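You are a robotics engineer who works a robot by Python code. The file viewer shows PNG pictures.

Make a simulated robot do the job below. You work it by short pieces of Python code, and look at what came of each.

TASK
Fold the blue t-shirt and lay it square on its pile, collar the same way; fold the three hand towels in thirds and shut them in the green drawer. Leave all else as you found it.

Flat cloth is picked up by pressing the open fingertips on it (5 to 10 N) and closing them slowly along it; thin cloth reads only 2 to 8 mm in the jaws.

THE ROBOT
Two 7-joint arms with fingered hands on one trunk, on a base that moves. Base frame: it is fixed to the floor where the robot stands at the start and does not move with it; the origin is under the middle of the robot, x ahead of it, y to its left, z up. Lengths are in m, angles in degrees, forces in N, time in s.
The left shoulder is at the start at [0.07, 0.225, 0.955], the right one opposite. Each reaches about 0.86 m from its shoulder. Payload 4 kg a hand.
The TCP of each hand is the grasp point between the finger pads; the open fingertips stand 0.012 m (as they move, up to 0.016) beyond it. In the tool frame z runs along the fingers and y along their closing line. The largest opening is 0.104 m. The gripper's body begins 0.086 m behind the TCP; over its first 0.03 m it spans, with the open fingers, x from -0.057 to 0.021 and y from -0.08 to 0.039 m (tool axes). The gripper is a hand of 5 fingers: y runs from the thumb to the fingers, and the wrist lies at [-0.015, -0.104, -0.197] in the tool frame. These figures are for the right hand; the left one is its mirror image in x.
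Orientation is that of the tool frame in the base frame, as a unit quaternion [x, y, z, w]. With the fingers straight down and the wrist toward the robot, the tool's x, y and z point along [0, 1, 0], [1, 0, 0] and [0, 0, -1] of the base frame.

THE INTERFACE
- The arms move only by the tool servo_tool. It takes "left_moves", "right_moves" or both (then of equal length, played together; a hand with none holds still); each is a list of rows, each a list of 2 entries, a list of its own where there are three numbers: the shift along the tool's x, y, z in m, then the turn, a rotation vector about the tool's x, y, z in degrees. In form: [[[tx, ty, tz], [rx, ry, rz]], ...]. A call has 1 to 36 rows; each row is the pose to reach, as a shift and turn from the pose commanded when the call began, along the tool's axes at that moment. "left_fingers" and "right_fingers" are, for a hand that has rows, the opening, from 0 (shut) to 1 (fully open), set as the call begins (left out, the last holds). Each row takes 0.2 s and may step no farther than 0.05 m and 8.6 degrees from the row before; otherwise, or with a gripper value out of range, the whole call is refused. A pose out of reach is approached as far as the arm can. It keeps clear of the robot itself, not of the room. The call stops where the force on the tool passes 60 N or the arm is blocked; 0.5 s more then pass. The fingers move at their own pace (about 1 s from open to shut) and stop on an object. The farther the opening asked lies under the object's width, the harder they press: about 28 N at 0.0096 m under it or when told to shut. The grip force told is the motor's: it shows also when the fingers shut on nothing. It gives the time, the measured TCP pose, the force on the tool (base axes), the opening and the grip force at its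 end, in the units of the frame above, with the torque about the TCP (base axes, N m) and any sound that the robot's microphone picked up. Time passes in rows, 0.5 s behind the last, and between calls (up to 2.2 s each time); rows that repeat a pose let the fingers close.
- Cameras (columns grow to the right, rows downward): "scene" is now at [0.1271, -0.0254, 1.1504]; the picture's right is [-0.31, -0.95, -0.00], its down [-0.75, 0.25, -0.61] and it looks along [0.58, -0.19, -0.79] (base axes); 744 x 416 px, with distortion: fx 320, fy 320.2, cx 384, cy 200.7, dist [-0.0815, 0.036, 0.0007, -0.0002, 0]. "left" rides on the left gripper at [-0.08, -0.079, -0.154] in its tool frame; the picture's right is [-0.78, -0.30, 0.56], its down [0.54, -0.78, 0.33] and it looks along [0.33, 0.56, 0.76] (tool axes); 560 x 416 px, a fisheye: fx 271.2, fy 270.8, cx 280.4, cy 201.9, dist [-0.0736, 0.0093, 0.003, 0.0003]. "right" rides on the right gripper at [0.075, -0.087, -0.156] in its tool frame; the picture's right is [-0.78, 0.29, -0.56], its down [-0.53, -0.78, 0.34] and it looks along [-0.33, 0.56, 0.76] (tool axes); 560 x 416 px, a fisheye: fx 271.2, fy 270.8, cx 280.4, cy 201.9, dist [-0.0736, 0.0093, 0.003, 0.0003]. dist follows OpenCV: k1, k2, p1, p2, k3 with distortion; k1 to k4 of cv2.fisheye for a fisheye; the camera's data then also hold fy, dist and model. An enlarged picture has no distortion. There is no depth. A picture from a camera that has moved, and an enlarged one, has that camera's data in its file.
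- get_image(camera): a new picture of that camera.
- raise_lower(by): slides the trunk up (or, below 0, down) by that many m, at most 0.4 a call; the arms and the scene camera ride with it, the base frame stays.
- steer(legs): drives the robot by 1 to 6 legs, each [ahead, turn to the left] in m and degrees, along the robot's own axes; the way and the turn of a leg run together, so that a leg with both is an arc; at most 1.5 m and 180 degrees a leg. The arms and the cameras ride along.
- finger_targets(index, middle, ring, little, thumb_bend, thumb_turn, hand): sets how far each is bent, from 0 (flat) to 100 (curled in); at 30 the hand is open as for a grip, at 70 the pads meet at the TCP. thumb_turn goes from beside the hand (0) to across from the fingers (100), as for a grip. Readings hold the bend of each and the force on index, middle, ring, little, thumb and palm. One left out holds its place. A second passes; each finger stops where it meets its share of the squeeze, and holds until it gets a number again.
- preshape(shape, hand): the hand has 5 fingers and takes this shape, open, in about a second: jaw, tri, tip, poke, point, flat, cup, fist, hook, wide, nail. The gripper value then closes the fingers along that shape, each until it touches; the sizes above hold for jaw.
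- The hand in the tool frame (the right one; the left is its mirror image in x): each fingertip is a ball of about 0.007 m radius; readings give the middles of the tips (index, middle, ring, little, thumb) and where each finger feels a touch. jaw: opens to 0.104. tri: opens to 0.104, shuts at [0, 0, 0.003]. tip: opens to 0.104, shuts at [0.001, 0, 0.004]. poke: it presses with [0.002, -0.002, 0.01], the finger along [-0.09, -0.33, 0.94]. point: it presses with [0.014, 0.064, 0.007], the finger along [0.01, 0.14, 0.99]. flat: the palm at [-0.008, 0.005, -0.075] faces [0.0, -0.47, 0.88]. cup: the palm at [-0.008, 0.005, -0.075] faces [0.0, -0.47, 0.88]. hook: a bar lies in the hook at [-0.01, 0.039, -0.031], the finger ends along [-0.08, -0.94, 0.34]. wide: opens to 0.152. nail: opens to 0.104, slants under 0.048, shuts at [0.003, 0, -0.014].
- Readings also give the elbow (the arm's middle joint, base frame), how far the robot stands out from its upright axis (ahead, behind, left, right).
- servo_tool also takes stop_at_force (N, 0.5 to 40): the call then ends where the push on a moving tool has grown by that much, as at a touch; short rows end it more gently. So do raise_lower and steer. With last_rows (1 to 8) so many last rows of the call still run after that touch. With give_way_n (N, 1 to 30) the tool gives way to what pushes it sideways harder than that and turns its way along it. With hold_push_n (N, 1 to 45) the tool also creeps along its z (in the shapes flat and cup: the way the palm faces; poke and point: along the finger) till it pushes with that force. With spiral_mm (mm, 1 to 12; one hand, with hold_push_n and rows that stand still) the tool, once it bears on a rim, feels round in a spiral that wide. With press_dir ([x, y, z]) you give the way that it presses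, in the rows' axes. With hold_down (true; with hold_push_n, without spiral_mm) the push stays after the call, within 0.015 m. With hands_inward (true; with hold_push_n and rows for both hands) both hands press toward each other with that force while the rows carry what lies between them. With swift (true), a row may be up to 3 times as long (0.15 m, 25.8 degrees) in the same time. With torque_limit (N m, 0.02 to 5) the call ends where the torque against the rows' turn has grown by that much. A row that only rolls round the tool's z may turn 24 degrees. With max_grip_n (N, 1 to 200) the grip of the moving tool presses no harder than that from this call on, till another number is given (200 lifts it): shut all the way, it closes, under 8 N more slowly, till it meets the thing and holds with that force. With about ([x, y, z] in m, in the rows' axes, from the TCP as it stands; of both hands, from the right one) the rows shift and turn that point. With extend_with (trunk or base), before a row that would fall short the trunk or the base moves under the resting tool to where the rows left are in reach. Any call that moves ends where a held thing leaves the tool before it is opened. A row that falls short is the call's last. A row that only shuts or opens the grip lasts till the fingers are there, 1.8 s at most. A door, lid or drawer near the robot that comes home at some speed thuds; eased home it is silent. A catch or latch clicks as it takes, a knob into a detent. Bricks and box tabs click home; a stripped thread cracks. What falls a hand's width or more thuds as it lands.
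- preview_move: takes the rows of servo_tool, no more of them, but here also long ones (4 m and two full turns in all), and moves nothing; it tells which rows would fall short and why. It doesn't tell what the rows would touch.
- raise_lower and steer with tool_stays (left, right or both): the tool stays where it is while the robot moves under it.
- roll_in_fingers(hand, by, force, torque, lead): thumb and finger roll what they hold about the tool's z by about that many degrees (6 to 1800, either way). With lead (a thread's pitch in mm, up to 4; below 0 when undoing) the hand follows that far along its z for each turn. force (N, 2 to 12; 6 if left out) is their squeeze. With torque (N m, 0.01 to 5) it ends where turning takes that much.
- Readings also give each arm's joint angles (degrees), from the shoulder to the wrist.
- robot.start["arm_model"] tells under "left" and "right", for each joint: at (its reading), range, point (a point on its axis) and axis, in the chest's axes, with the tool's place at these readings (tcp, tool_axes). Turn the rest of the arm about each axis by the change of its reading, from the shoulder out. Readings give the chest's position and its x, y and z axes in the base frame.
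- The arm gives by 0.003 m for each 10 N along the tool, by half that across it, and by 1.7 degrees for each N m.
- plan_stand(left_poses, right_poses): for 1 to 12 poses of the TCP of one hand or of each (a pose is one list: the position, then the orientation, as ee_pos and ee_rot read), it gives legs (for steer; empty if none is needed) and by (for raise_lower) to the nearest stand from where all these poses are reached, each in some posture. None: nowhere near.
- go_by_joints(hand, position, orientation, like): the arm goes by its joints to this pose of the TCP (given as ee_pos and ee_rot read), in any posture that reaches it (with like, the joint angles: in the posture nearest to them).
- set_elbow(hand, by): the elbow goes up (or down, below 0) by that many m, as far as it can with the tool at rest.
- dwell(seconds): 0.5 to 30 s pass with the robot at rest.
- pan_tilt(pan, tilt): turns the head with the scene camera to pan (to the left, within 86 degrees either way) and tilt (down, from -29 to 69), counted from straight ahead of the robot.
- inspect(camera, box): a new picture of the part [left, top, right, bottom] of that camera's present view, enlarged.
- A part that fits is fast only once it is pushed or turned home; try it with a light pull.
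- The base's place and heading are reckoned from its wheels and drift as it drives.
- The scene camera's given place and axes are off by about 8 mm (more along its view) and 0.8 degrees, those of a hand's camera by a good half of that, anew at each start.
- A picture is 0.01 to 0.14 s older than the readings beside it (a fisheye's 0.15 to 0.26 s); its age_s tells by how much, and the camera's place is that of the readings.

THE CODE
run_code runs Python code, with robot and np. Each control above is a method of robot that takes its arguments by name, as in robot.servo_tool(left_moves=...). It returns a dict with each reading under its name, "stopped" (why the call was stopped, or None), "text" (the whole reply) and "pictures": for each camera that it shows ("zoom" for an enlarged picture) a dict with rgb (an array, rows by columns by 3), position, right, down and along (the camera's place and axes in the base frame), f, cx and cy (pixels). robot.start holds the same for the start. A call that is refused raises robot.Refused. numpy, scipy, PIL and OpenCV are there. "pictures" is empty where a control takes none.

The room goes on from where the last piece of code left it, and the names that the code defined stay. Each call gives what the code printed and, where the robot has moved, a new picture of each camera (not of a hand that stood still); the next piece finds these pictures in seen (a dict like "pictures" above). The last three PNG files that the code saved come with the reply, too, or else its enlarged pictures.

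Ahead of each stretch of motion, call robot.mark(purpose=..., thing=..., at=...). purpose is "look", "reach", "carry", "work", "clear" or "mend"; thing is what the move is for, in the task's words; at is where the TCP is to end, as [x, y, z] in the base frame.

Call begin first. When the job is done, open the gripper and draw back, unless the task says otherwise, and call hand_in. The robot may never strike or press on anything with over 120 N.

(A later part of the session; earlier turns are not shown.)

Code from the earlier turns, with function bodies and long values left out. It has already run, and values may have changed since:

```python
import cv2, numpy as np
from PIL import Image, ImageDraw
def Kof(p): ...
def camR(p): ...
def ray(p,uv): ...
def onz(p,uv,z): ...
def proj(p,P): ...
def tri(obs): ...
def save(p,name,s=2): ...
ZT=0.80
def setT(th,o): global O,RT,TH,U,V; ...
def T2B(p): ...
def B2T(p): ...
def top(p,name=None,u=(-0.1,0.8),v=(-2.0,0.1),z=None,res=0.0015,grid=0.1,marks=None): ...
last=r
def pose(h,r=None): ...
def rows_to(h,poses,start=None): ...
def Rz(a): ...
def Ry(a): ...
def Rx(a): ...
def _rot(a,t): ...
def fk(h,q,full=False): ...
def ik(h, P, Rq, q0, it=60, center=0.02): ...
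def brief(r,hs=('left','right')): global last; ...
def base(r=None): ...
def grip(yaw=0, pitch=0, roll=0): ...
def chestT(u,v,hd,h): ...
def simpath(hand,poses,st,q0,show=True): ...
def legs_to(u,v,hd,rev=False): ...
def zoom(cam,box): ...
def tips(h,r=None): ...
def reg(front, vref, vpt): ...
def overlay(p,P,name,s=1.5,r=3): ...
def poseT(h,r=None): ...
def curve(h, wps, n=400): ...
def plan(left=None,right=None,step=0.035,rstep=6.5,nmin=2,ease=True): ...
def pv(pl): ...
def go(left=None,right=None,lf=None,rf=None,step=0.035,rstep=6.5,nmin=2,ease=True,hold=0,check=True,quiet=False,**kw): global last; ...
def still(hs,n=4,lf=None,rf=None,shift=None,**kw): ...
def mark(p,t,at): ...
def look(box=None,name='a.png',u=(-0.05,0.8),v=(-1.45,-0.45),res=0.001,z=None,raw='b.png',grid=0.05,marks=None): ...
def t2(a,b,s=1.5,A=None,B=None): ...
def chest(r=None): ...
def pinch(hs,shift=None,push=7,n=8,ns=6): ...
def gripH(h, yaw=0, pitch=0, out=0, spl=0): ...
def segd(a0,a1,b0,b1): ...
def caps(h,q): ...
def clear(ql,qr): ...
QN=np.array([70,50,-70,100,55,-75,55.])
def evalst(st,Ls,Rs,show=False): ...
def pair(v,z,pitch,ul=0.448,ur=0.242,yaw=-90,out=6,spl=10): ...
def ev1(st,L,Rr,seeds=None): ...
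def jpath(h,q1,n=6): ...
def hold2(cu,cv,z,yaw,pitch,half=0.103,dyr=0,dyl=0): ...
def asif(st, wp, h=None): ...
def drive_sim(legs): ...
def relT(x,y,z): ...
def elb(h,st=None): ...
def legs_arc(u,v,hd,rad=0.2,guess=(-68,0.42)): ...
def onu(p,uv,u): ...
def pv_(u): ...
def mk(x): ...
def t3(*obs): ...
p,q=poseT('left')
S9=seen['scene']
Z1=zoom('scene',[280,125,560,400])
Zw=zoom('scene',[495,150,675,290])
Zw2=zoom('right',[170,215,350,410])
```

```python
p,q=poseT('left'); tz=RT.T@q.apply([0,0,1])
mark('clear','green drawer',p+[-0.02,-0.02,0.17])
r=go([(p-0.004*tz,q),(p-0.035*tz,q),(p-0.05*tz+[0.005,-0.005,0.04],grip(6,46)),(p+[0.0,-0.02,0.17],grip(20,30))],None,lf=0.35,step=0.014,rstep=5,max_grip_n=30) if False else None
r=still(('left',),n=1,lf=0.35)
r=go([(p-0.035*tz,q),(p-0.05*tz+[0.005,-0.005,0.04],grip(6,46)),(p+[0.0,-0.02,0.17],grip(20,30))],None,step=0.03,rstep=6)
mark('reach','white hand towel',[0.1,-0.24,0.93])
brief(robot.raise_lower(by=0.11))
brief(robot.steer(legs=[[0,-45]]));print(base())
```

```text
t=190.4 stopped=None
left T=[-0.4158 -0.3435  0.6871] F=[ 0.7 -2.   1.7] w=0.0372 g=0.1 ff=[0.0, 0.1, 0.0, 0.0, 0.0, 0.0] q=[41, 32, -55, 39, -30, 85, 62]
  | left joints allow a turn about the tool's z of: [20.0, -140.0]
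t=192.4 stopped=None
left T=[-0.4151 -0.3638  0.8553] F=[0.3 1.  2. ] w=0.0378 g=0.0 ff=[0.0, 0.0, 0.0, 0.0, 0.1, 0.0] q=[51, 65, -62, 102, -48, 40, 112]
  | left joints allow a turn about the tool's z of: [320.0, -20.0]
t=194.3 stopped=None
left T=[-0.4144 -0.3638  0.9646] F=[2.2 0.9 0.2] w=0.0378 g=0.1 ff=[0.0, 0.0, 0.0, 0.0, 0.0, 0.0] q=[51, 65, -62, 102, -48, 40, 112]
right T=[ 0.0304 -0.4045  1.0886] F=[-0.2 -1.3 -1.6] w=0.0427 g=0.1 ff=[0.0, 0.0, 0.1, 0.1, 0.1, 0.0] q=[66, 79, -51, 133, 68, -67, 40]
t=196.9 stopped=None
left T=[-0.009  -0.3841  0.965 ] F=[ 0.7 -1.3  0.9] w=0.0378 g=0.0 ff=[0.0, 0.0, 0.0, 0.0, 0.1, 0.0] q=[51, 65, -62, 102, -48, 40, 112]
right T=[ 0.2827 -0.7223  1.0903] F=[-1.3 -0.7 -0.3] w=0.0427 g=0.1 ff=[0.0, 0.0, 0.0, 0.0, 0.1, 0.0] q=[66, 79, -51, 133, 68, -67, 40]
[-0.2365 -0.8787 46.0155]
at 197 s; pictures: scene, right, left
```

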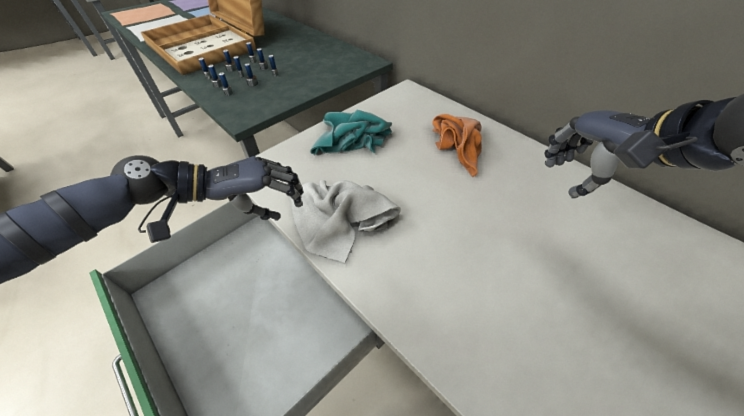

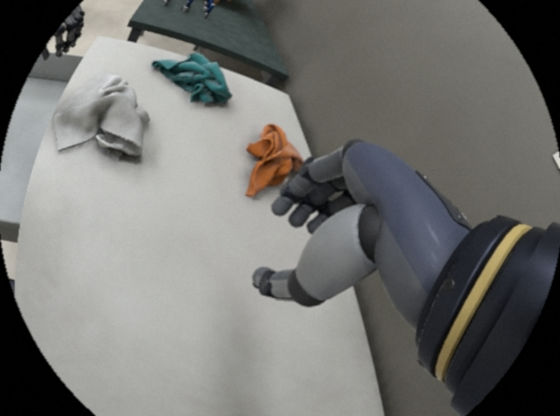

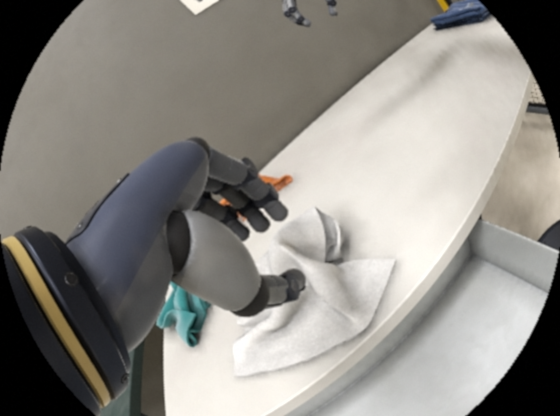

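```python
SA,RA,LA=seen['scene'],seen['right'],seen['left']
print('edge',B2T(onz(SA,[(460,414),(382,338),(408,79),(743,240)],ZT)))
print('B',t3((SA,(345,263),1),(RA,(57,151),1),(LA,(395,260),1)))
print('A',B2T(onz(LA,[(236,376)],0.803)),'B',B2T(onz(LA,[(395,260)],0.803)),B2T(onz(SA,[(345,263)],0.803)))
ZL=zoom('left',[215,195,410,390]);top([ZL],'a.png',u=(-0.05,0.35),v=(-0.55,-0.15),z=0.804,res=0.0005,grid=0.05)
ZtS=zoom('scene',[300,100,400,160]);ZoS=zoom('scene',[420,105,500,185]);ZtR=zoom('right',[145,35,240,115]);ZoR=zoom('right',[230,115,315,205])
def side(ims,name,h=640):
    ims=[Image.fromarray((i['rgb'] if isinstance(i,dict) else i).astype(np.uint8)) for i in ims]
    s=[h/i.height for i in ims]; ims=[i.resize((int(i.width*k),h),Image.LANCZOS) for i,k in zip(ims,s)]
    W=Image.new('RGB',(sum(i.width for i in ims),h));x=0;offs=[]
    for i in ims: W.paste(i,(x,0));offs.append(x);x+=i.width
    W.save(name);return list(zip(offs,s))
print(side([ZtS,ZtR],'b.png',560),side([ZoS,ZoR],'c.png',560))
```

```text
edge [[ 0.0015 -0.8076  0.8   ]
 [-0.0051 -0.6296  0.8   ]
 [ 0.7514  0.0174  0.8   ]
 [ 0.771  -1.071   0.8   ]]
B (array([ 0.0457, -0.4635,  0.8039]), [0.0039, 0.0054, 0.002])
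A [[ 0.082  -0.1867  0.803 ]] B [[ 0.0488 -0.4631  0.803 ]] [[ 0.0465 -0.4587  0.803 ]]
[(0, 1.3429256594724222), (999, 1.0)] [(0, 1.3429256594724222), (999, 1.0)]
at 197 s; pictures: a.png, b.png, c.png
```

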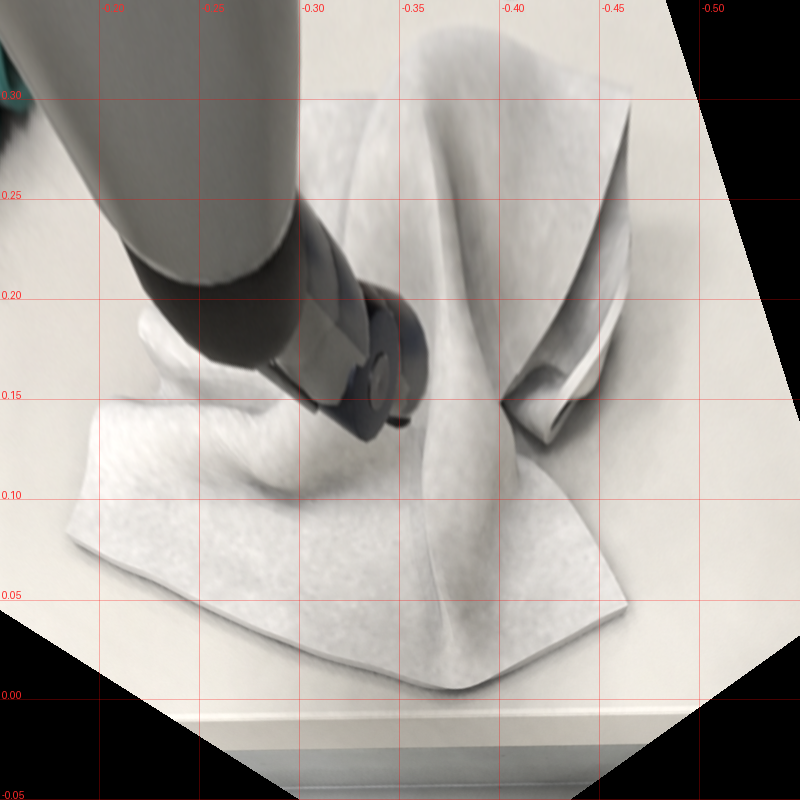

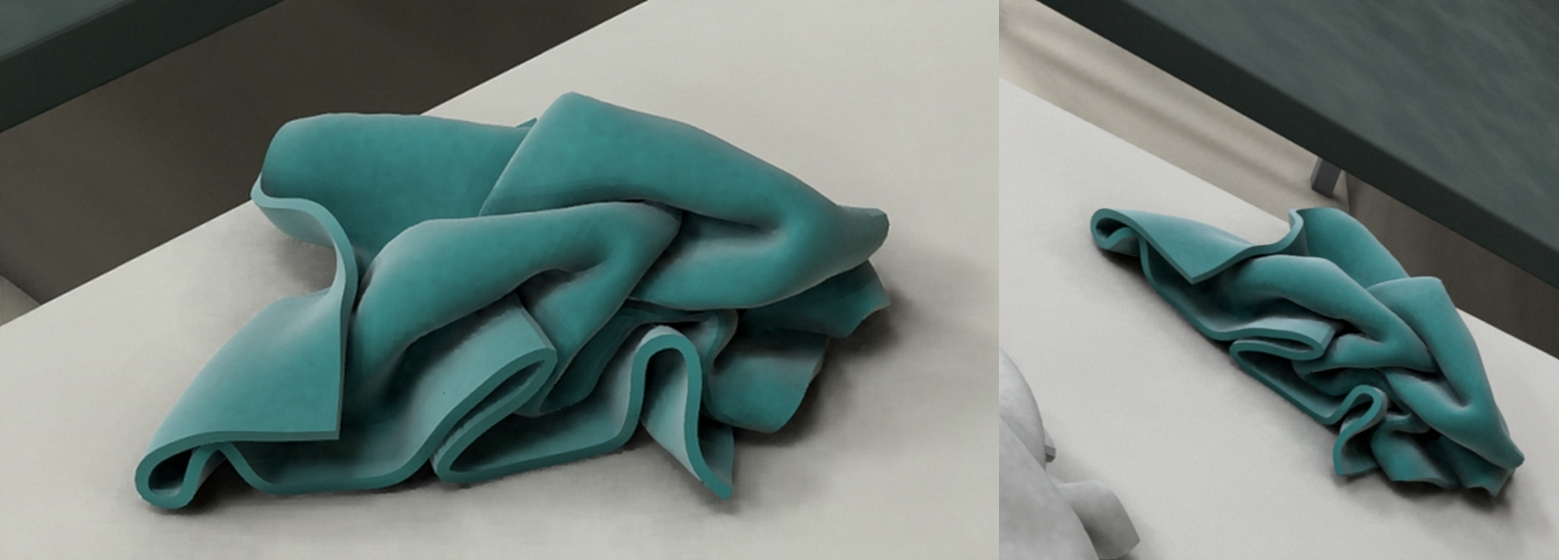

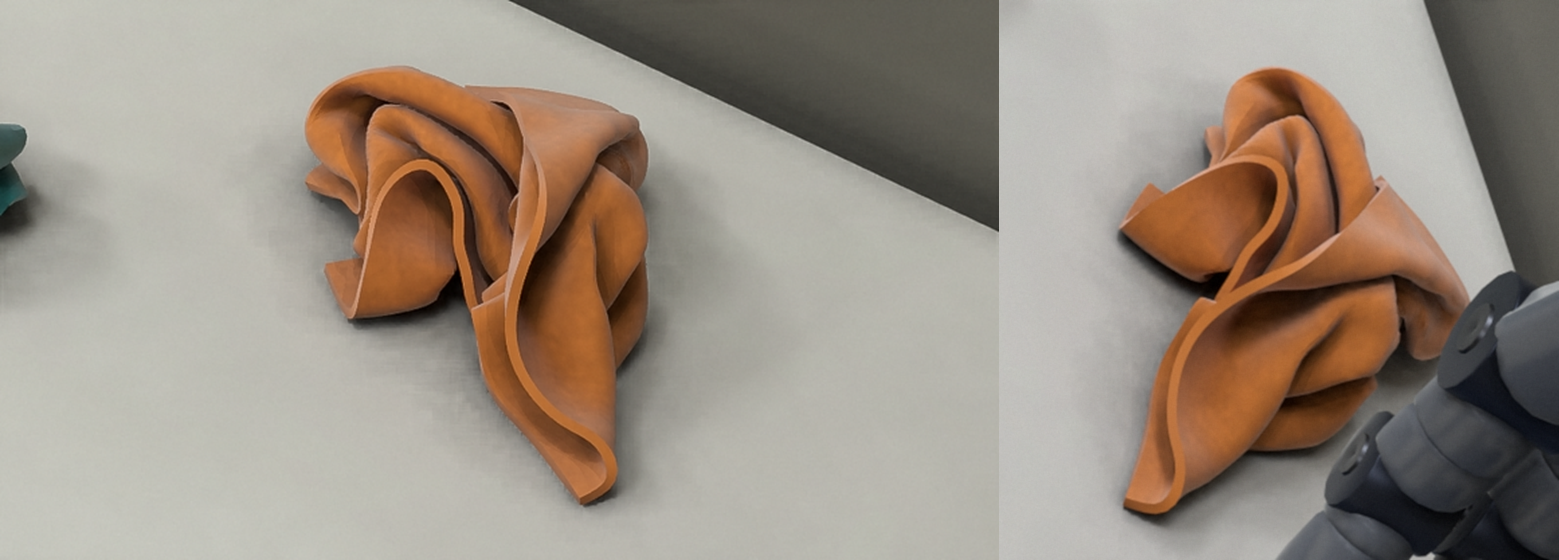

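```python
b=base();st=(b[0],b[1],b[2],chest()[0][2]-0.9549);print(st)
o=simpath('left',[([0.10,-0.225,0.92],grip(-5)),([0.106,-0.2185,0.816],grip(-5))],st,QN)
simpath('right',[([0.066,-0.425,0.92],grip(27)),([0.064,-0.424,0.816],grip(27))],st,last['right_joint angles'])
mark('reach','white hand towel',[0.106,-0.2185,0.816])
try:
    brief(robot.go_by_joints(hand='left',position=T2B([0.10,-0.222,0.935]).tolist(),orientation=grip(-5).as_quat().tolist(),like=o[0][0].tolist()),('left',))
except robot.Refused as e: print('refused',e)
```

```text
(np.float64(-0.23650678335351097), np.float64(-0.878713323250478), np.float64(46.01554487880492), np.float64(0.2516999999999999))
left [ 0.1  -0.22  0.92] [ 71  31 -67  52  92 -60 -39] err 0.000 0.0 elbow [-0.27 -0.36  1.12]
left [ 0.11 -0.22  0.82] [ 64  22 -62  33  93 -54 -55] err 0.000 0.0 elbow [-0.23 -0.39  1.08]
right [ 0.07 -0.42  0.92] [ 75  -3 -89  83  39 -98 102] err 0.000 0.0 elbow [ 0.17 -0.73  1.12]
right [ 0.06 -0.42  0.82] [ 67  -5 -96  74  32 -88 105] err 0.000 0.0 elbow [ 0.15 -0.74  1.08]
t=200.8 stopped=None
left T=[ 0.1001 -0.2224  0.9343] F=[0.4 0.1 0.6] w=0.0377 g=0.1 ff=[0.0, 0.1, 0.1, 0.1, 0.1, 0.0] q=[71, 30, -63, 52, 89, -63, -38]
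at 201 s; pictures: scene, left
```

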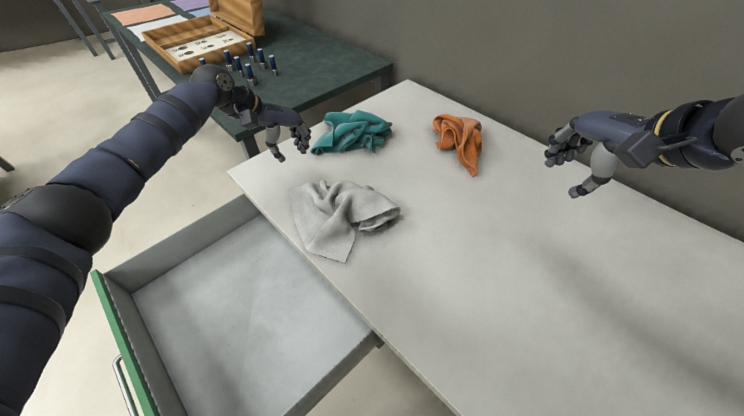

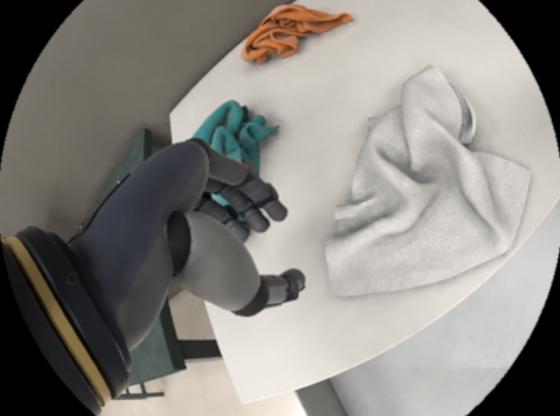

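```python
LB=seen['left'];print('A',B2T(onz(LB,[(335,294)],0.803)),'B',B2T(onz(LB,[(531,170)],0.803)))
Lw=[([0.102,-0.22,0.915],grip(-5)),([0.106,-0.219,0.87],grip(-5)),([0.106,-0.219,0.821],grip(-5))]
Rw=[([0.13,-0.52,0.96],grip(38,3)),([0.066,-0.427,0.875],grip(27)),([0.065,-0.425,0.821],grip(27))]
r=go(Lw,Rw,lf=0.45,rf=0.45,step=0.035)
r=still(('left','right'),n=7,hold_push_n=7)
print(B2T(tips('left')));print(B2T(tips('right')))
```

```text
A [[ 0.0821 -0.1968  0.803 ]] B [[ 0.0453 -0.474   0.803 ]]
t=204.3 stopped=None
left T=[ 0.1058 -0.2179  0.8211] F=[1.8 2.4 0.8] w=0.0467 g=0.0 ff=[0.0, 0.1, 0.1, 0.1, 0.0, 0.1] q=[64, 22, -61, 35, 90, -55, -54]
right T=[ 0.0653 -0.425   0.8206] F=[ 0.8 -2.3  1. ] w=0.0465 g=0.0 ff=[0.1, 0.0, 0.1, 0.0, 0.0, 0.1] q=[62, -3, -89, 76, 25, -92, 100]
  | left joints allow a turn about the tool's z of: [10.0, -120.0] | right joints allow a turn about the tool's z of: [30.0, -150.0]
t=206.2 stopped=None
left T=[ 0.1066 -0.2184  0.814 ] F=[0.7 1.8 7.5] w=0.0456 g=0.0 ff=[0.0, 0.0, 0.1, 0.0, 0.0, 0.0] q=[64, 21, -60, 32, 91, -54, -56]
right T=[ 0.0649 -0.4252  0.815 ] F=[ 1.  -3.3  7.3] w=0.0458 g=0.1 ff=[0.0, 0.1, 0.0, 0.0, 0.0, 0.0] q=[61, -4, -89, 75, 24, -91, 100]
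  | left joints allow a turn about the tool's z of: [0.0, -120.0] | right joints allow a turn about the tool's z of: [30.0, -150.0]
[[ 0.1358 -0.2272  0.8103]
 [ 0.1375 -0.2095  0.8105]
 [ 0.1396 -0.1926  0.8143]
 [ 0.1433 -0.1788  0.8267]
 [ 0.0758 -0.2159  0.8111]]
[[ 0.0892 -0.4057  0.8109]
 [ 0.096  -0.4214  0.8111]
 [ 0.1047 -0.4353  0.8154]
 [ 0.1127 -0.4476  0.8267]
 [ 0.0373 -0.4391  0.812 ]]
at 206 s; pictures: scene, right, left
```

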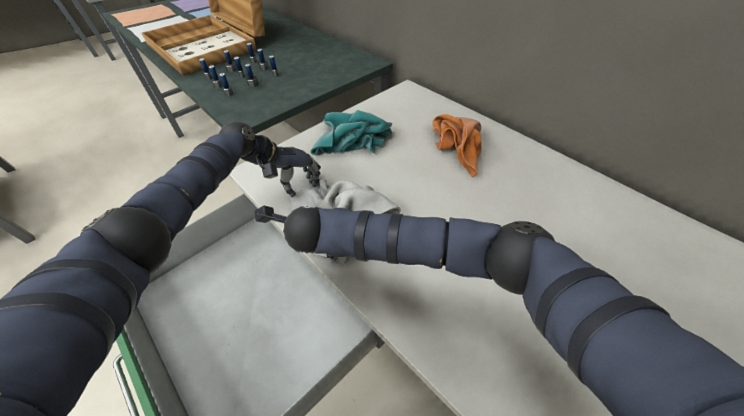

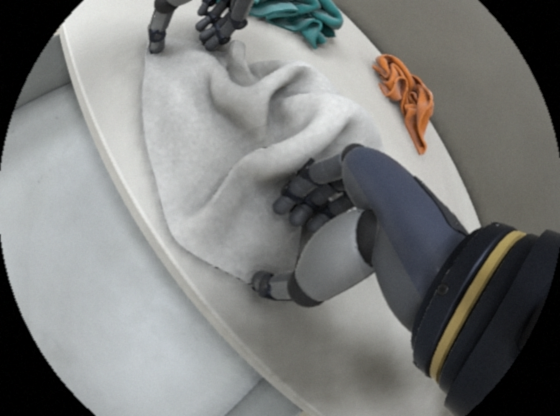

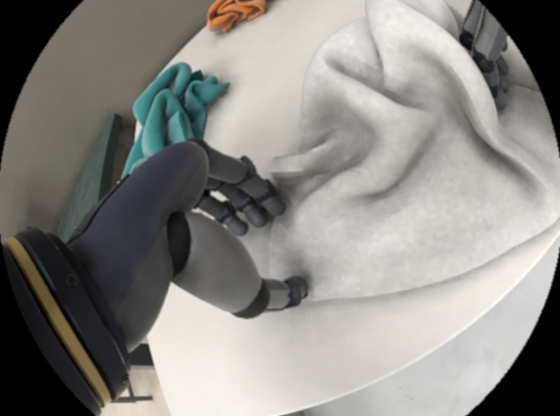

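```python
mark('work','white hand towel',[0.09,-0.25,1.0])
r=pinch(('left','right'),None,push=7,n=7)
def hold(cu,cv,z,yaw,pitch,half,spl=(0,0),out=(0,0)):
    n=np.array([-np.sin(np.radians(yaw)),np.cos(np.radians(yaw))])
    return (([cu+half*n[0],cv+half*n[1],z],gripH('left',yaw,pitch,out[0],spl[0])),([cu-half*n[0],cv-half*n[1],z],gripH('right',yaw,pitch,out[1],spl[1])))
def go2(seq,**kw): return go([s[0] for s in seq],[s[1] for s in seq],**kw)
seq=[(([0.105,-0.22,0.85],grip(-3)),([0.066,-0.427,0.85],grip(22))),hold(0.10,-0.36,1.0,5,8,0.118,(-10,8))]
r=go2(seq,lf=0,rf=0,step=0.03,max_grip_n=28)
```

```text
t=208.1 stopped=None
left T=[ 0.1061 -0.2182  0.8146] F=[1.7 1.7 6.5] w=0.0000 g=4.4 ff=[0.0, 0.1, 0.1, 0.0, 0.0, 0.0] q=[64, 21, -60, 33, 91, -54, -55]
right T=[ 0.0643 -0.4252  0.8152] F=[ 0.3 -2.1  8.4] w=0.0026 g=0.1 ff=[0.1, 0.1, 0.1, 0.1, 0.0, 0.0] q=[61, -4, -89, 75, 25, -91, 100]
  | left joints allow a turn about the tool's z of: [0.0, -120.0] | right joints allow a turn about the tool's z of: [30.0, -150.0]
t=210.7 stopped=None
left T=[ 0.0895 -0.242   0.9956] F=[ 4.4  1.2 -1.5] w=0.0000 g=28.1 ff=[0.0, 0.1, 0.0, 0.0, 0.0, 0.0] q=[70, 42, -62, 79, 73, -56, 1]
right T=[ 0.1113 -0.4758  0.9964] F=[ 0.8 -1.6  0.8] w=0.0000 g=27.8 ff=[0.1, 0.1, 0.0, 0.0, 0.0, 0.0] q=[92, 3, -97, 94, 54, -109, 120]
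  | left joints allow a turn about the tool's z of: [70.0, -150.0] | right joints allow a turn about the tool's z of: [70.0, -260.0]
at 211 s; pictures: scene, right, left
```

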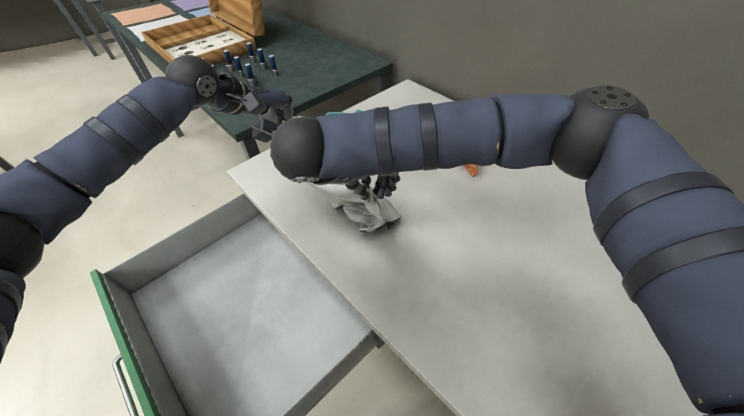

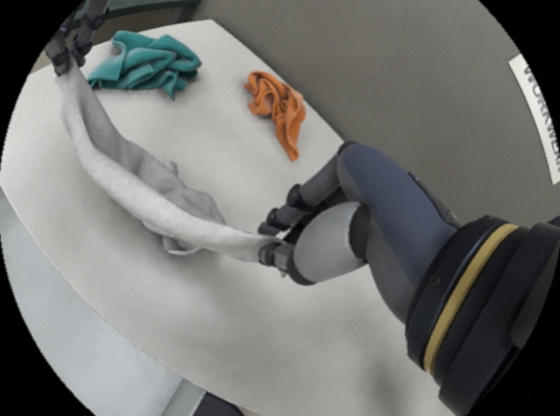

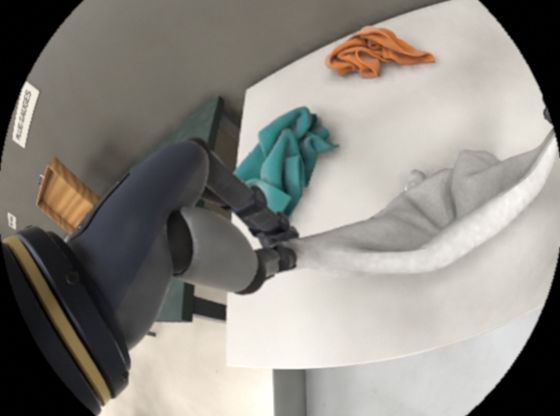

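```python
b=base();c=relT(0.53,0,1.36)
mark('work','white hand towel',c)
seq=[hold(0.11,-0.41,1.17,22,22,0.123,(-4,4)),hold(c[0],c[1],1.36,b[2],40,0.126)]
r=go2(seq,step=0.04,rstep=7)
brief(robot.steer(legs=[[0,-b[2]]]));print(base())
```

```text
t=213.8 stopped=None
left T=[ 0.041  -0.4101  1.3592] F=[ 2.   2.7 -0.8] w=0.0000 g=28.2 ff=[0.0, 0.0, 0.0, 0.0, 0.0, 0.0] q=[104, 35, -55, 120, 43, -102, 62]
right T=[ 0.221  -0.5837  1.3609] F=[-1.7 -0.1 -1.6] w=0.0000 g=27.9 ff=[0.0, 0.0, 0.0, 0.1, 0.1, 0.0] q=[135, 44, -92, 120, 58, -82, 79]
  | left joints allow a turn about the tool's z of: [220.0, -110.0] | right joints allow a turn about the tool's z of: [110.0, -220.0]
t=216.6 stopped=None
left T=[ 0.2903 -0.7461  1.3593] F=[ 3.8 -0.6  1. ] w=0.0000 g=27.9 ff=[0.1, 0.0, 0.0, 0.1, 0.0, 0.1] q=[104, 35, -55, 120, 43, -102, 62]
right T=[ 0.2932 -0.9959  1.3598] F=[-0.3  1.4  0.1] w=0.0000 g=28.1 ff=[0.0, 0.0, 0.0, 0.0, 0.0, 0.0] q=[135, 44, -92, 120, 58, -82, 79]
[-0.2346 -0.876   0.9155]
at 217 s; pictures: scene, right, left
```

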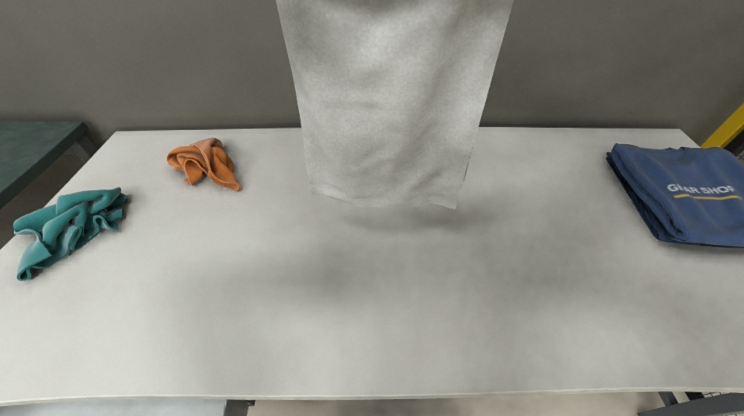

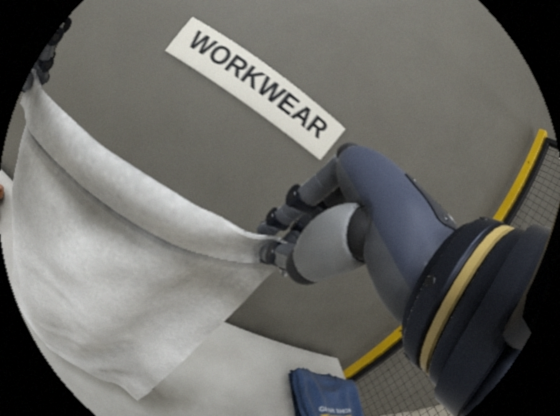

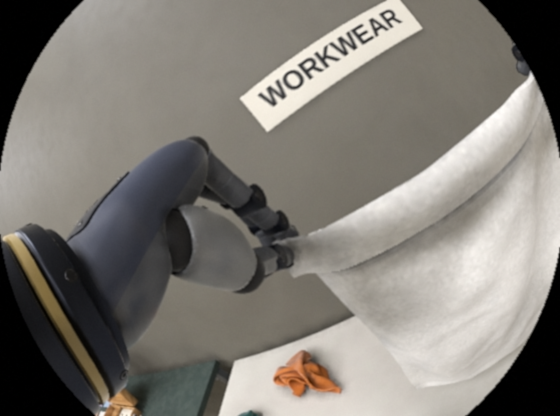

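```python
SB,RB,LB=seen['scene'],seen['right'],seen['left']
print(t3((SB,(456,208.5),1),(RB,(139,399),1)))
print(onu(SB,[(456,208.5),(360,207),(312,190)],0.295))
print('edges',B2T(onz(SB,[(10,402),(400,396),(740,388),(115,131),(680,128)],ZT)))
save(zoom('scene',[270,100,520,240]),'a.png',1.4)
```

```text
(array([ 0.31  , -1.0149,  0.9297]), [0.0035, 0.0035])
[[ 0.295  -1.0064  0.9475]
 [ 0.295  -0.824   0.9488]
 [ 0.295  -0.74    0.9942]]
edges [[-0.0119 -0.2527  0.8   ]
 [ 0.0058 -0.9006  0.8   ]
 [ 0.0239 -1.4837  0.8   ]
 [ 0.7472  0.0396  0.8   ]
 [ 0.7934 -1.8707  0.8   ]]
at 219 s; pictures: a.png
```

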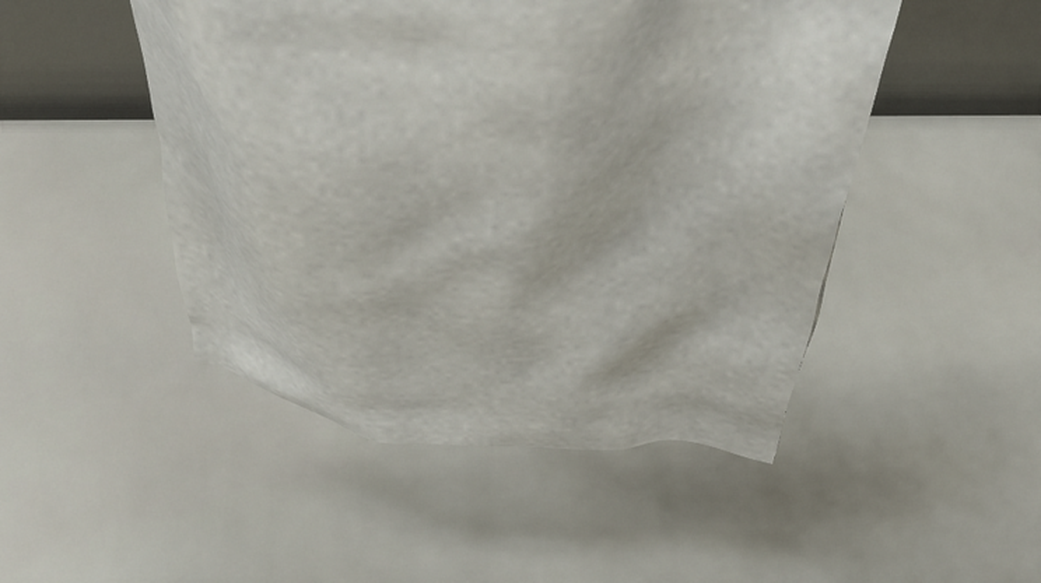

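```python
def rereg(front,corner,cu):
    # front: two base points on the front edge (left first); corner: base point on the left end, at depth cu
    f=np.array(front); d=f[0]-f[-1]; th=np.arctan2(d[1],d[0])-np.pi/2
    setT(th,[f[0][0],f[0][1],0]); t=B2T(corner); setT(th,T2B([0,t[1],0]))
rereg(onz(SB,[(10,402),(740,388)],ZT),onz(SB,[(115,131)],ZT)[0],0.75);print(base(),poseT('left')[0],poseT('right')[0])
CV=-0.88
seq=[hold(0.47,CV,1.31,0,45,.126),hold(0.545,CV,1.255,0,48,.126),hold(0.50,CV,1.195,0,42,.126),hold(0.40,CV,1.115,0,28,.126),hold(0.29,CV,1.025,0,10,.126)]
mark('work','white hand towel',seq[-1][0][0])
r=go2(seq,step=0.03,rstep=6)
S,Z=look(None,v=(-1.15,-0.6),u=(0.0,0.65),res=0.0008,z=0.804)
```

```text
[-0.2407 -0.8866 -0.7504] [ 0.2877 -0.7721  1.3593] [ 0.2834 -1.0219  1.3598]
t=224.9 stopped=None
left T=[ 0.2899 -0.7545  1.0247] F=[ 5.3 -0.7 -0.7] w=0.0000 g=27.9 ff=[0.0, 0.0, 0.1, 0.1, 0.1, 0.0] q=[70, 44, -68, 125, 37, -91, 72]
right T=[ 0.2899 -1.0059  1.0246] F=[-1.   0.9  0.9] w=0.0000 g=28.4 ff=[0.0, 0.0, 0.0, 0.0, 0.0, 0.0] q=[104, 40, -107, 123, 46, -74, 92]
  | left joints allow a turn about the tool's z of: [240.0, -90.0] | right joints allow a turn about the tool's z of: [100.0, -230.0]
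at 225 s; pictures: scene, right, left, a.png, b.png
```

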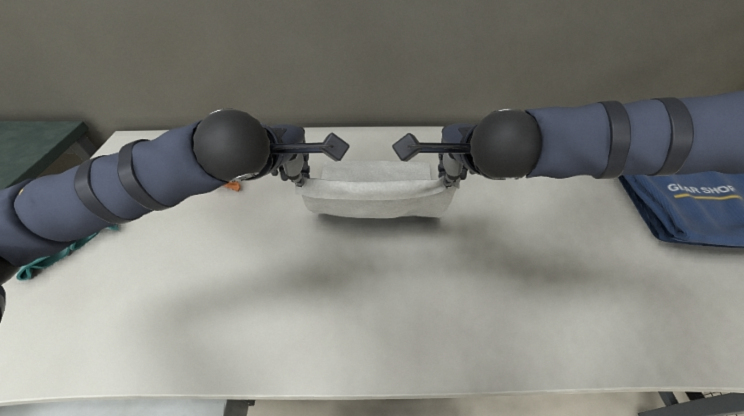

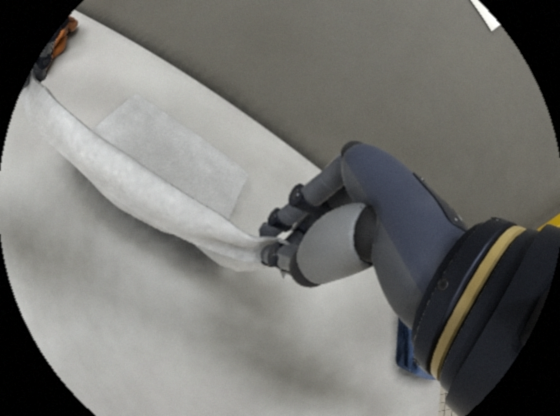

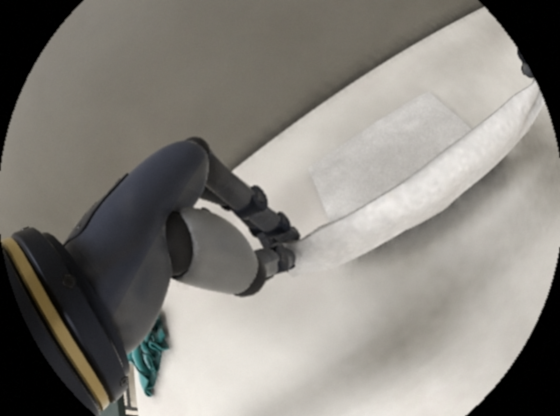

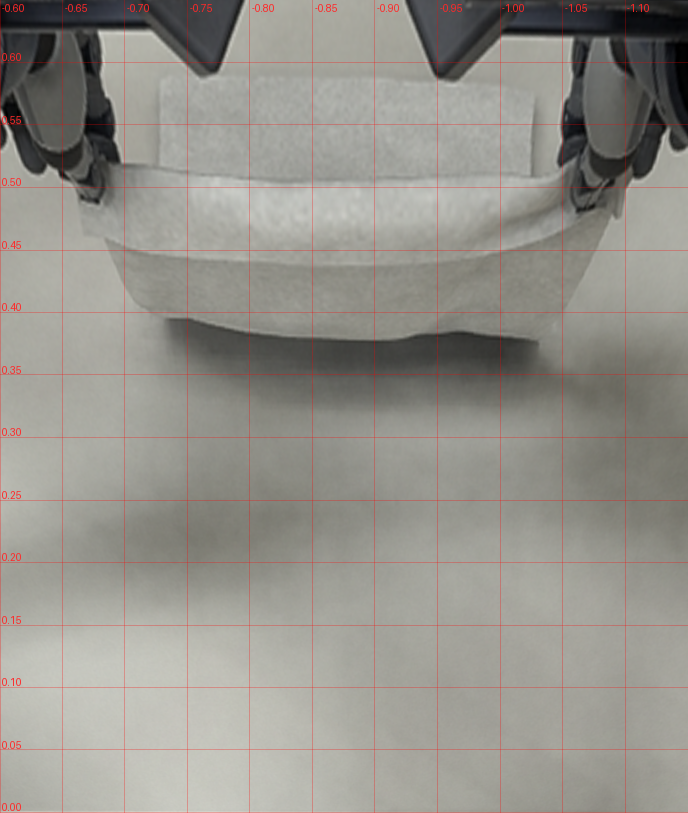

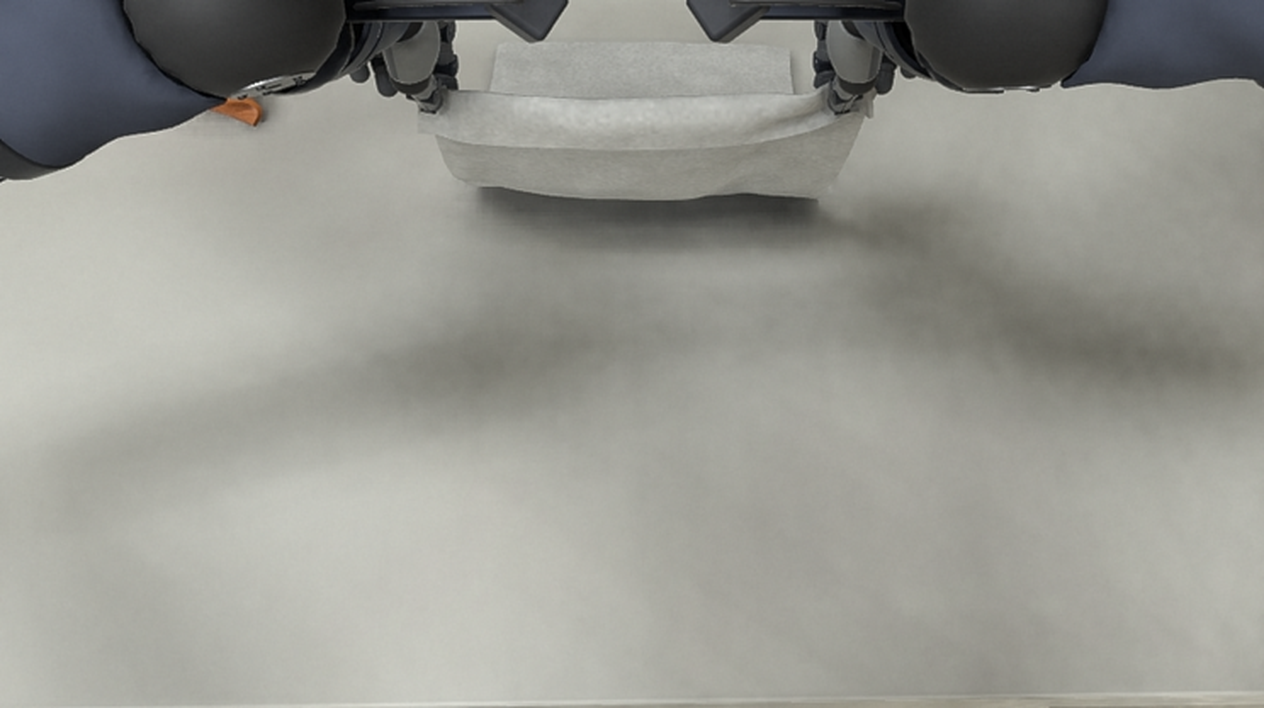

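```python
seq=[hold(0.19,CV,0.945,0,-8,.126),hold(0.105,CV,0.885,0,-24,.126)]
mark('work','white hand towel',seq[-1][0][0])
r=go2(seq,step=0.028,rstep=5)
S,Z=look(None,v=(-1.15,-0.6),u=(0.0,0.65),res=0.0008,z=0.804)
```

```text
t=227.7 stopped=None
left T=[ 0.1052 -0.753   0.8853] F=[ 5.3 -0.6 -2.5] w=0.0000 g=28.0 ff=[0.1, 0.0, 0.0, 0.1, 0.0, 0.1] q=[54, 48, -74, 134, 52, -96, 80]
right T=[ 0.1043 -1.0065  0.886 ] F=[ 1.  -0.4  1.4] w=0.0000 g=28.2 ff=[0.0, 0.0, 0.1, 0.0, 0.0, 0.0] q=[91, 41, -113, 132, 62, -74, 96]
  | left joints allow a turn about the tool's z of: [240.0, -90.0] | right joints allow a turn about the tool's z of: [90.0, -240.0]
at 228 s; pictures: scene, right, left, a.png, b.png
```

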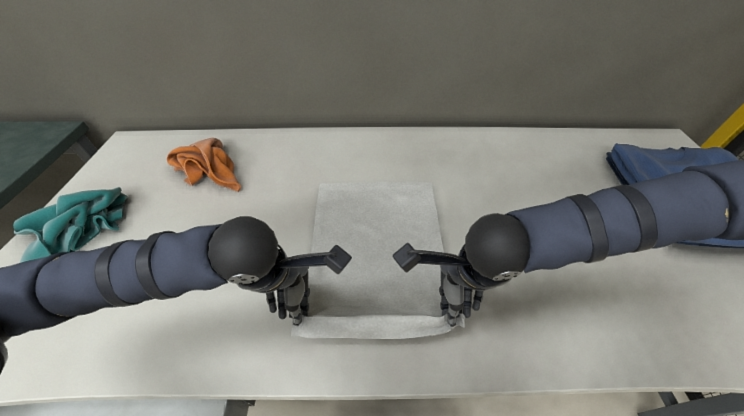

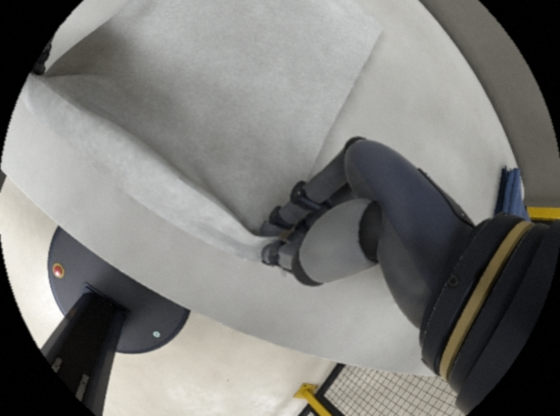

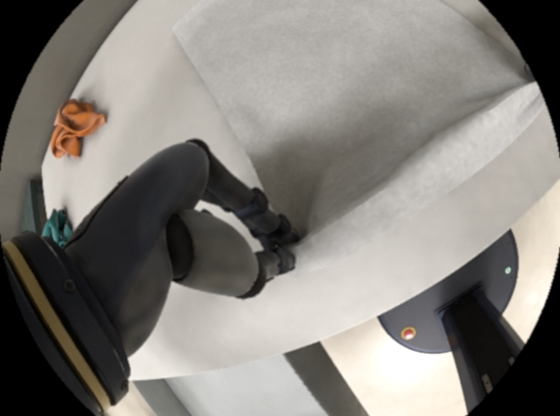

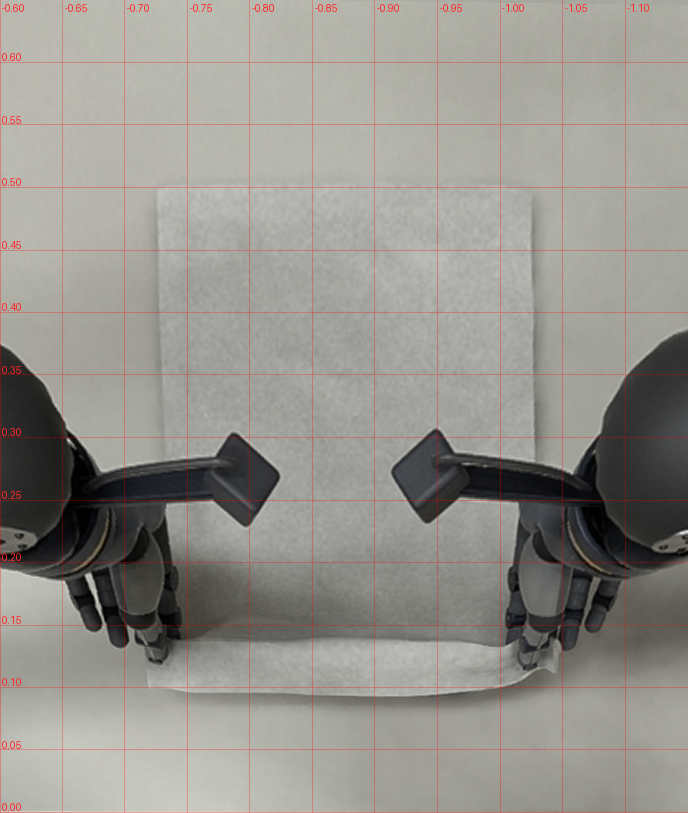

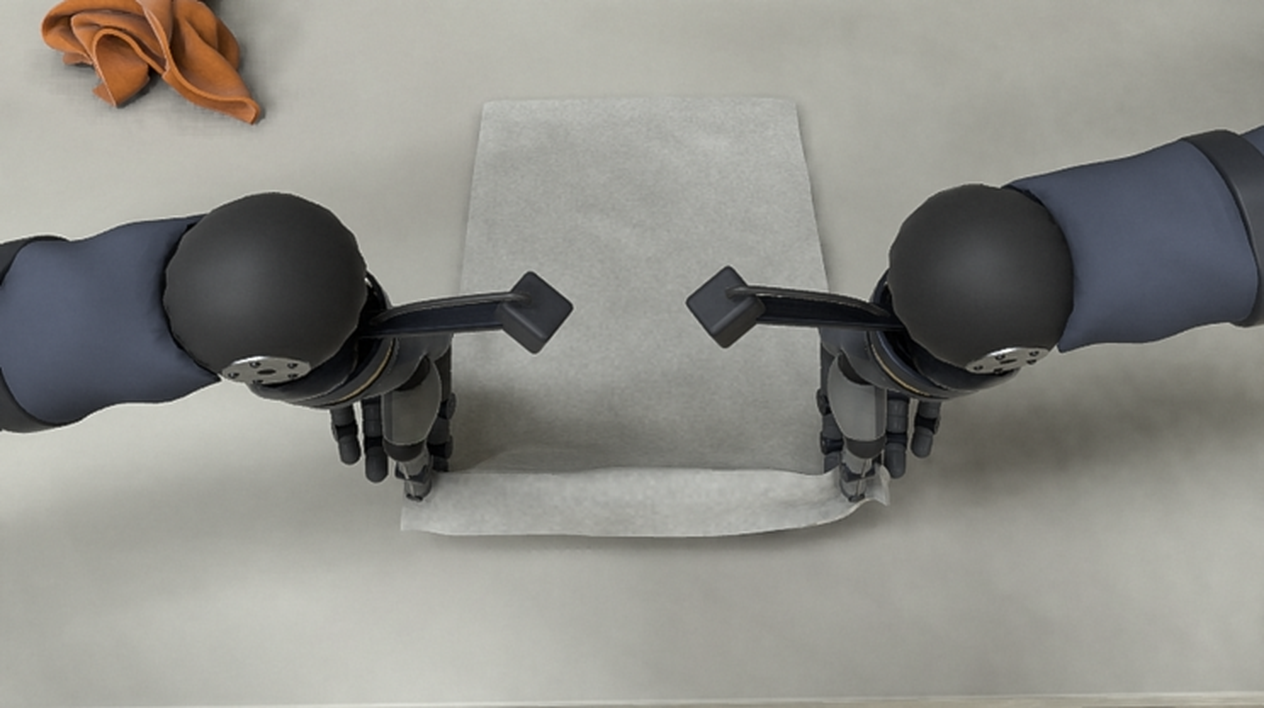

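```python
seq=[hold(0.135,CV,0.892,0,-25,.126),hold(0.185,CV,0.888,0,-28,.126),hold(0.228,CV,0.862,0,-32,.126),hold(0.248,CV,0.833,0,-35,.126)]
mark('work','white hand towel',seq[-1][0][0])
r=go2(seq,step=0.025,rstep=5)
S,Z=look(None,v=(-1.1,-0.65),u=(0.1,0.55),res=0.0006,z=0.808)
```

```text
t=229.8 stopped=None
left T=[ 0.2474 -0.7542  0.8319] F=[ 6.2 -1.6 -2.2] w=0.0000 g=28.6 ff=[0.0, 0.0, 0.0, 0.0, 0.1, 0.1] q=[59, 34, -73, 91, 63, -88, 54]
right T=[ 0.2479 -1.0062  0.8333] F=[-1.2 -2.   1.4] w=0.0000 g=27.8 ff=[0.0, 0.0, 0.0, 0.0, 0.0, 0.0] q=[84, 29, -109, 89, 83, -68, 62]
  | left joints allow a turn about the tool's z of: [120.0, -110.0] | right joints allow a turn about the tool's z of: [100.0, -120.0]
at 230 s; pictures: scene, right, left, a.png, b.png
```

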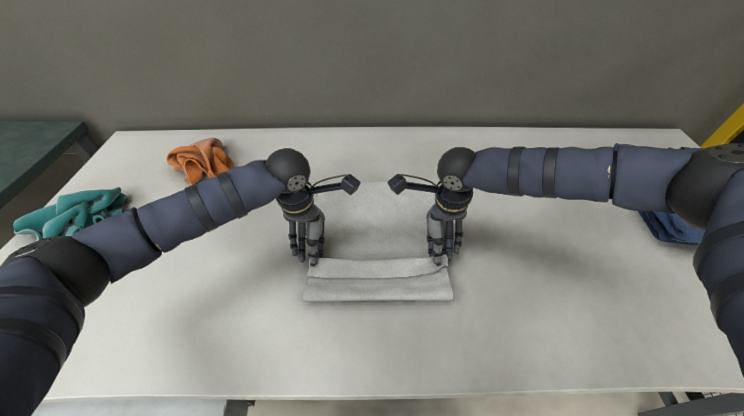

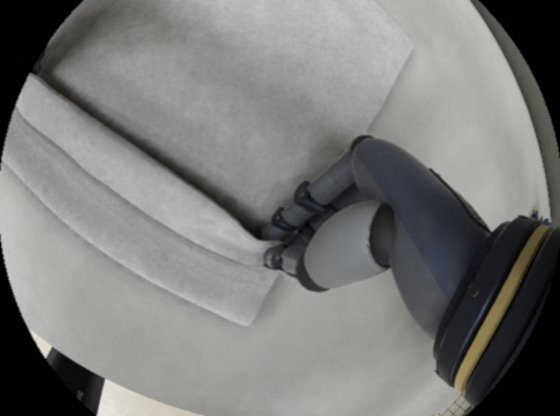

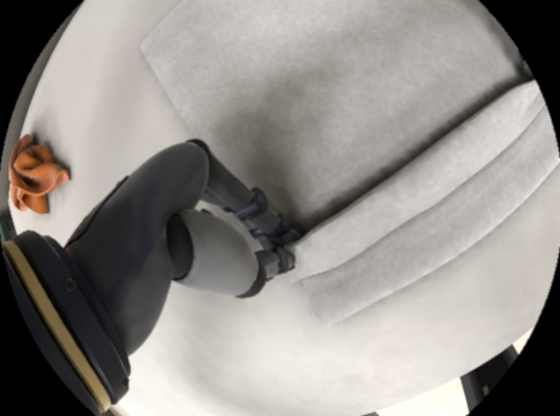

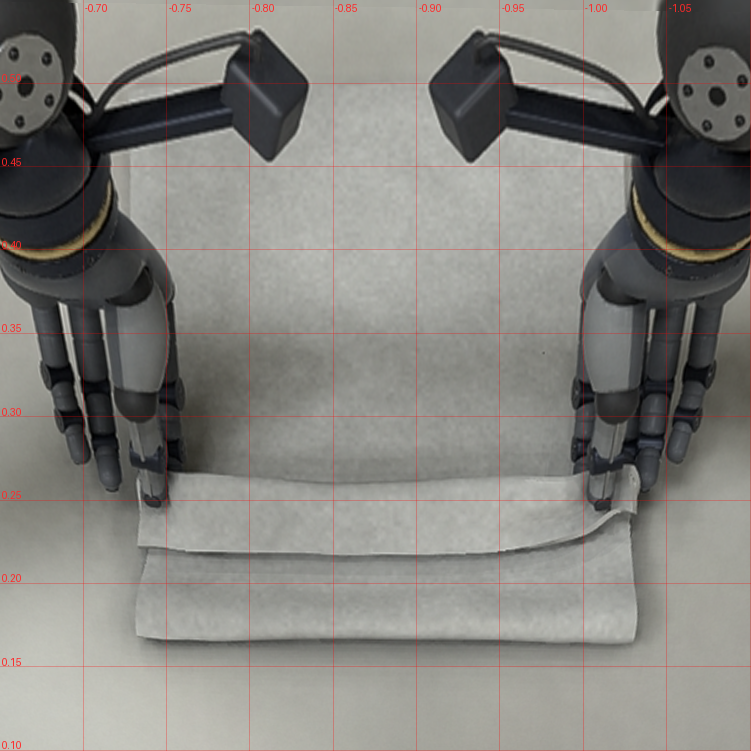

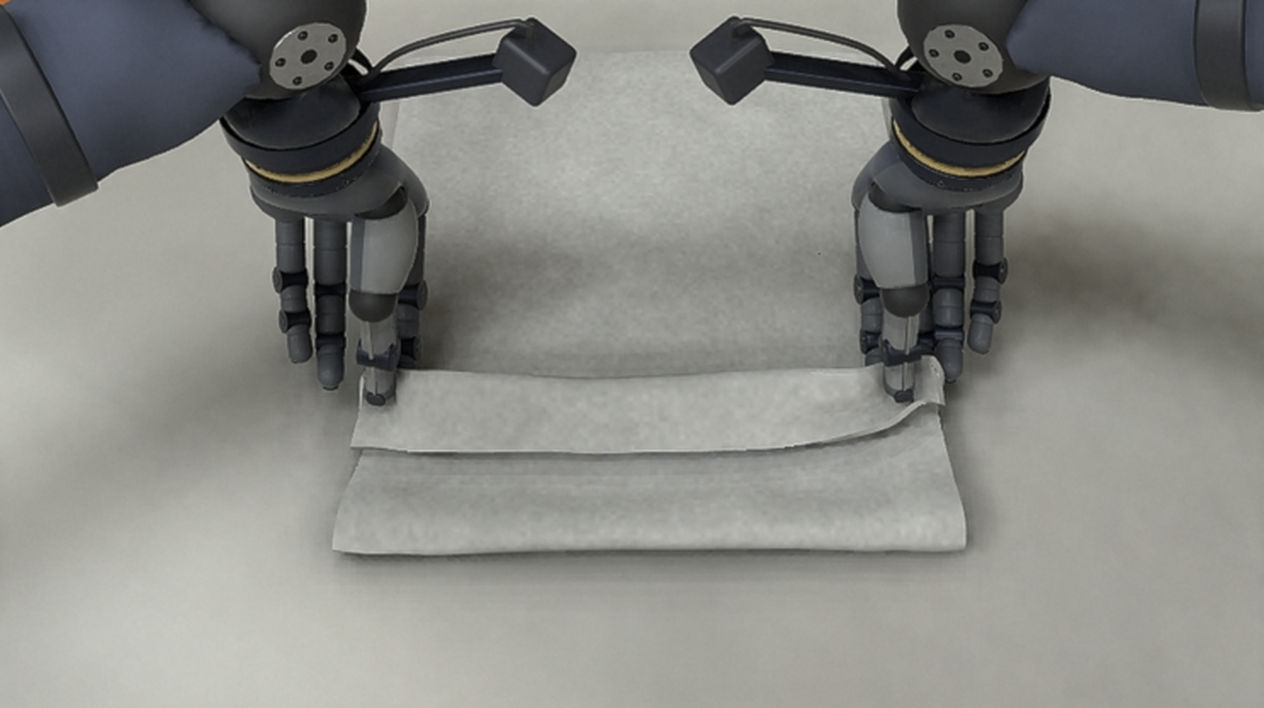

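```python
seq=[hold(0.256,CV,0.832,0,-30,.126),hold(0.285,CV,0.828,0,-14,.126),hold(0.335,CV,0.826,0,0,.126),hold(0.40,CV,0.85,0,0,.124),hold(0.462,CV,0.875,0,0,.122)]
mark('clear','white hand towel',seq[-1][0][0])
r=go2(seq,lf=0.45,rf=0.45,step=0.022,rstep=4.5)
S,Z=look(None,v=(-1.1,-0.65),u=(0.1,0.55),res=0.0006,z=0.808)
```

```text
t=233.3 stopped=None
left T=[ 0.4625 -0.7569  0.8755] F=[ 4.1 -2.6  1.1] w=0.0471 g=0.0 ff=[0.1, 0.0, 0.0, 0.1, 0.0, 0.0] q=[66, 25, -73, 69, 41, -62, 50]
right T=[ 0.4622 -1.0017  0.8751] F=[-1.7  0.2  0.5] w=0.0462 g=0.1 ff=[0.0, 0.0, 0.1, 0.0, 0.0, 0.1] q=[86, 20, -110, 66, 60, -47, 65]
  | left joints allow a turn about the tool's z of: [70.0, -70.0] | right joints allow a turn about the tool's z of: [70.0, -70.0]
at 233 s; pictures: scene, right, left, a.png, b.png
```

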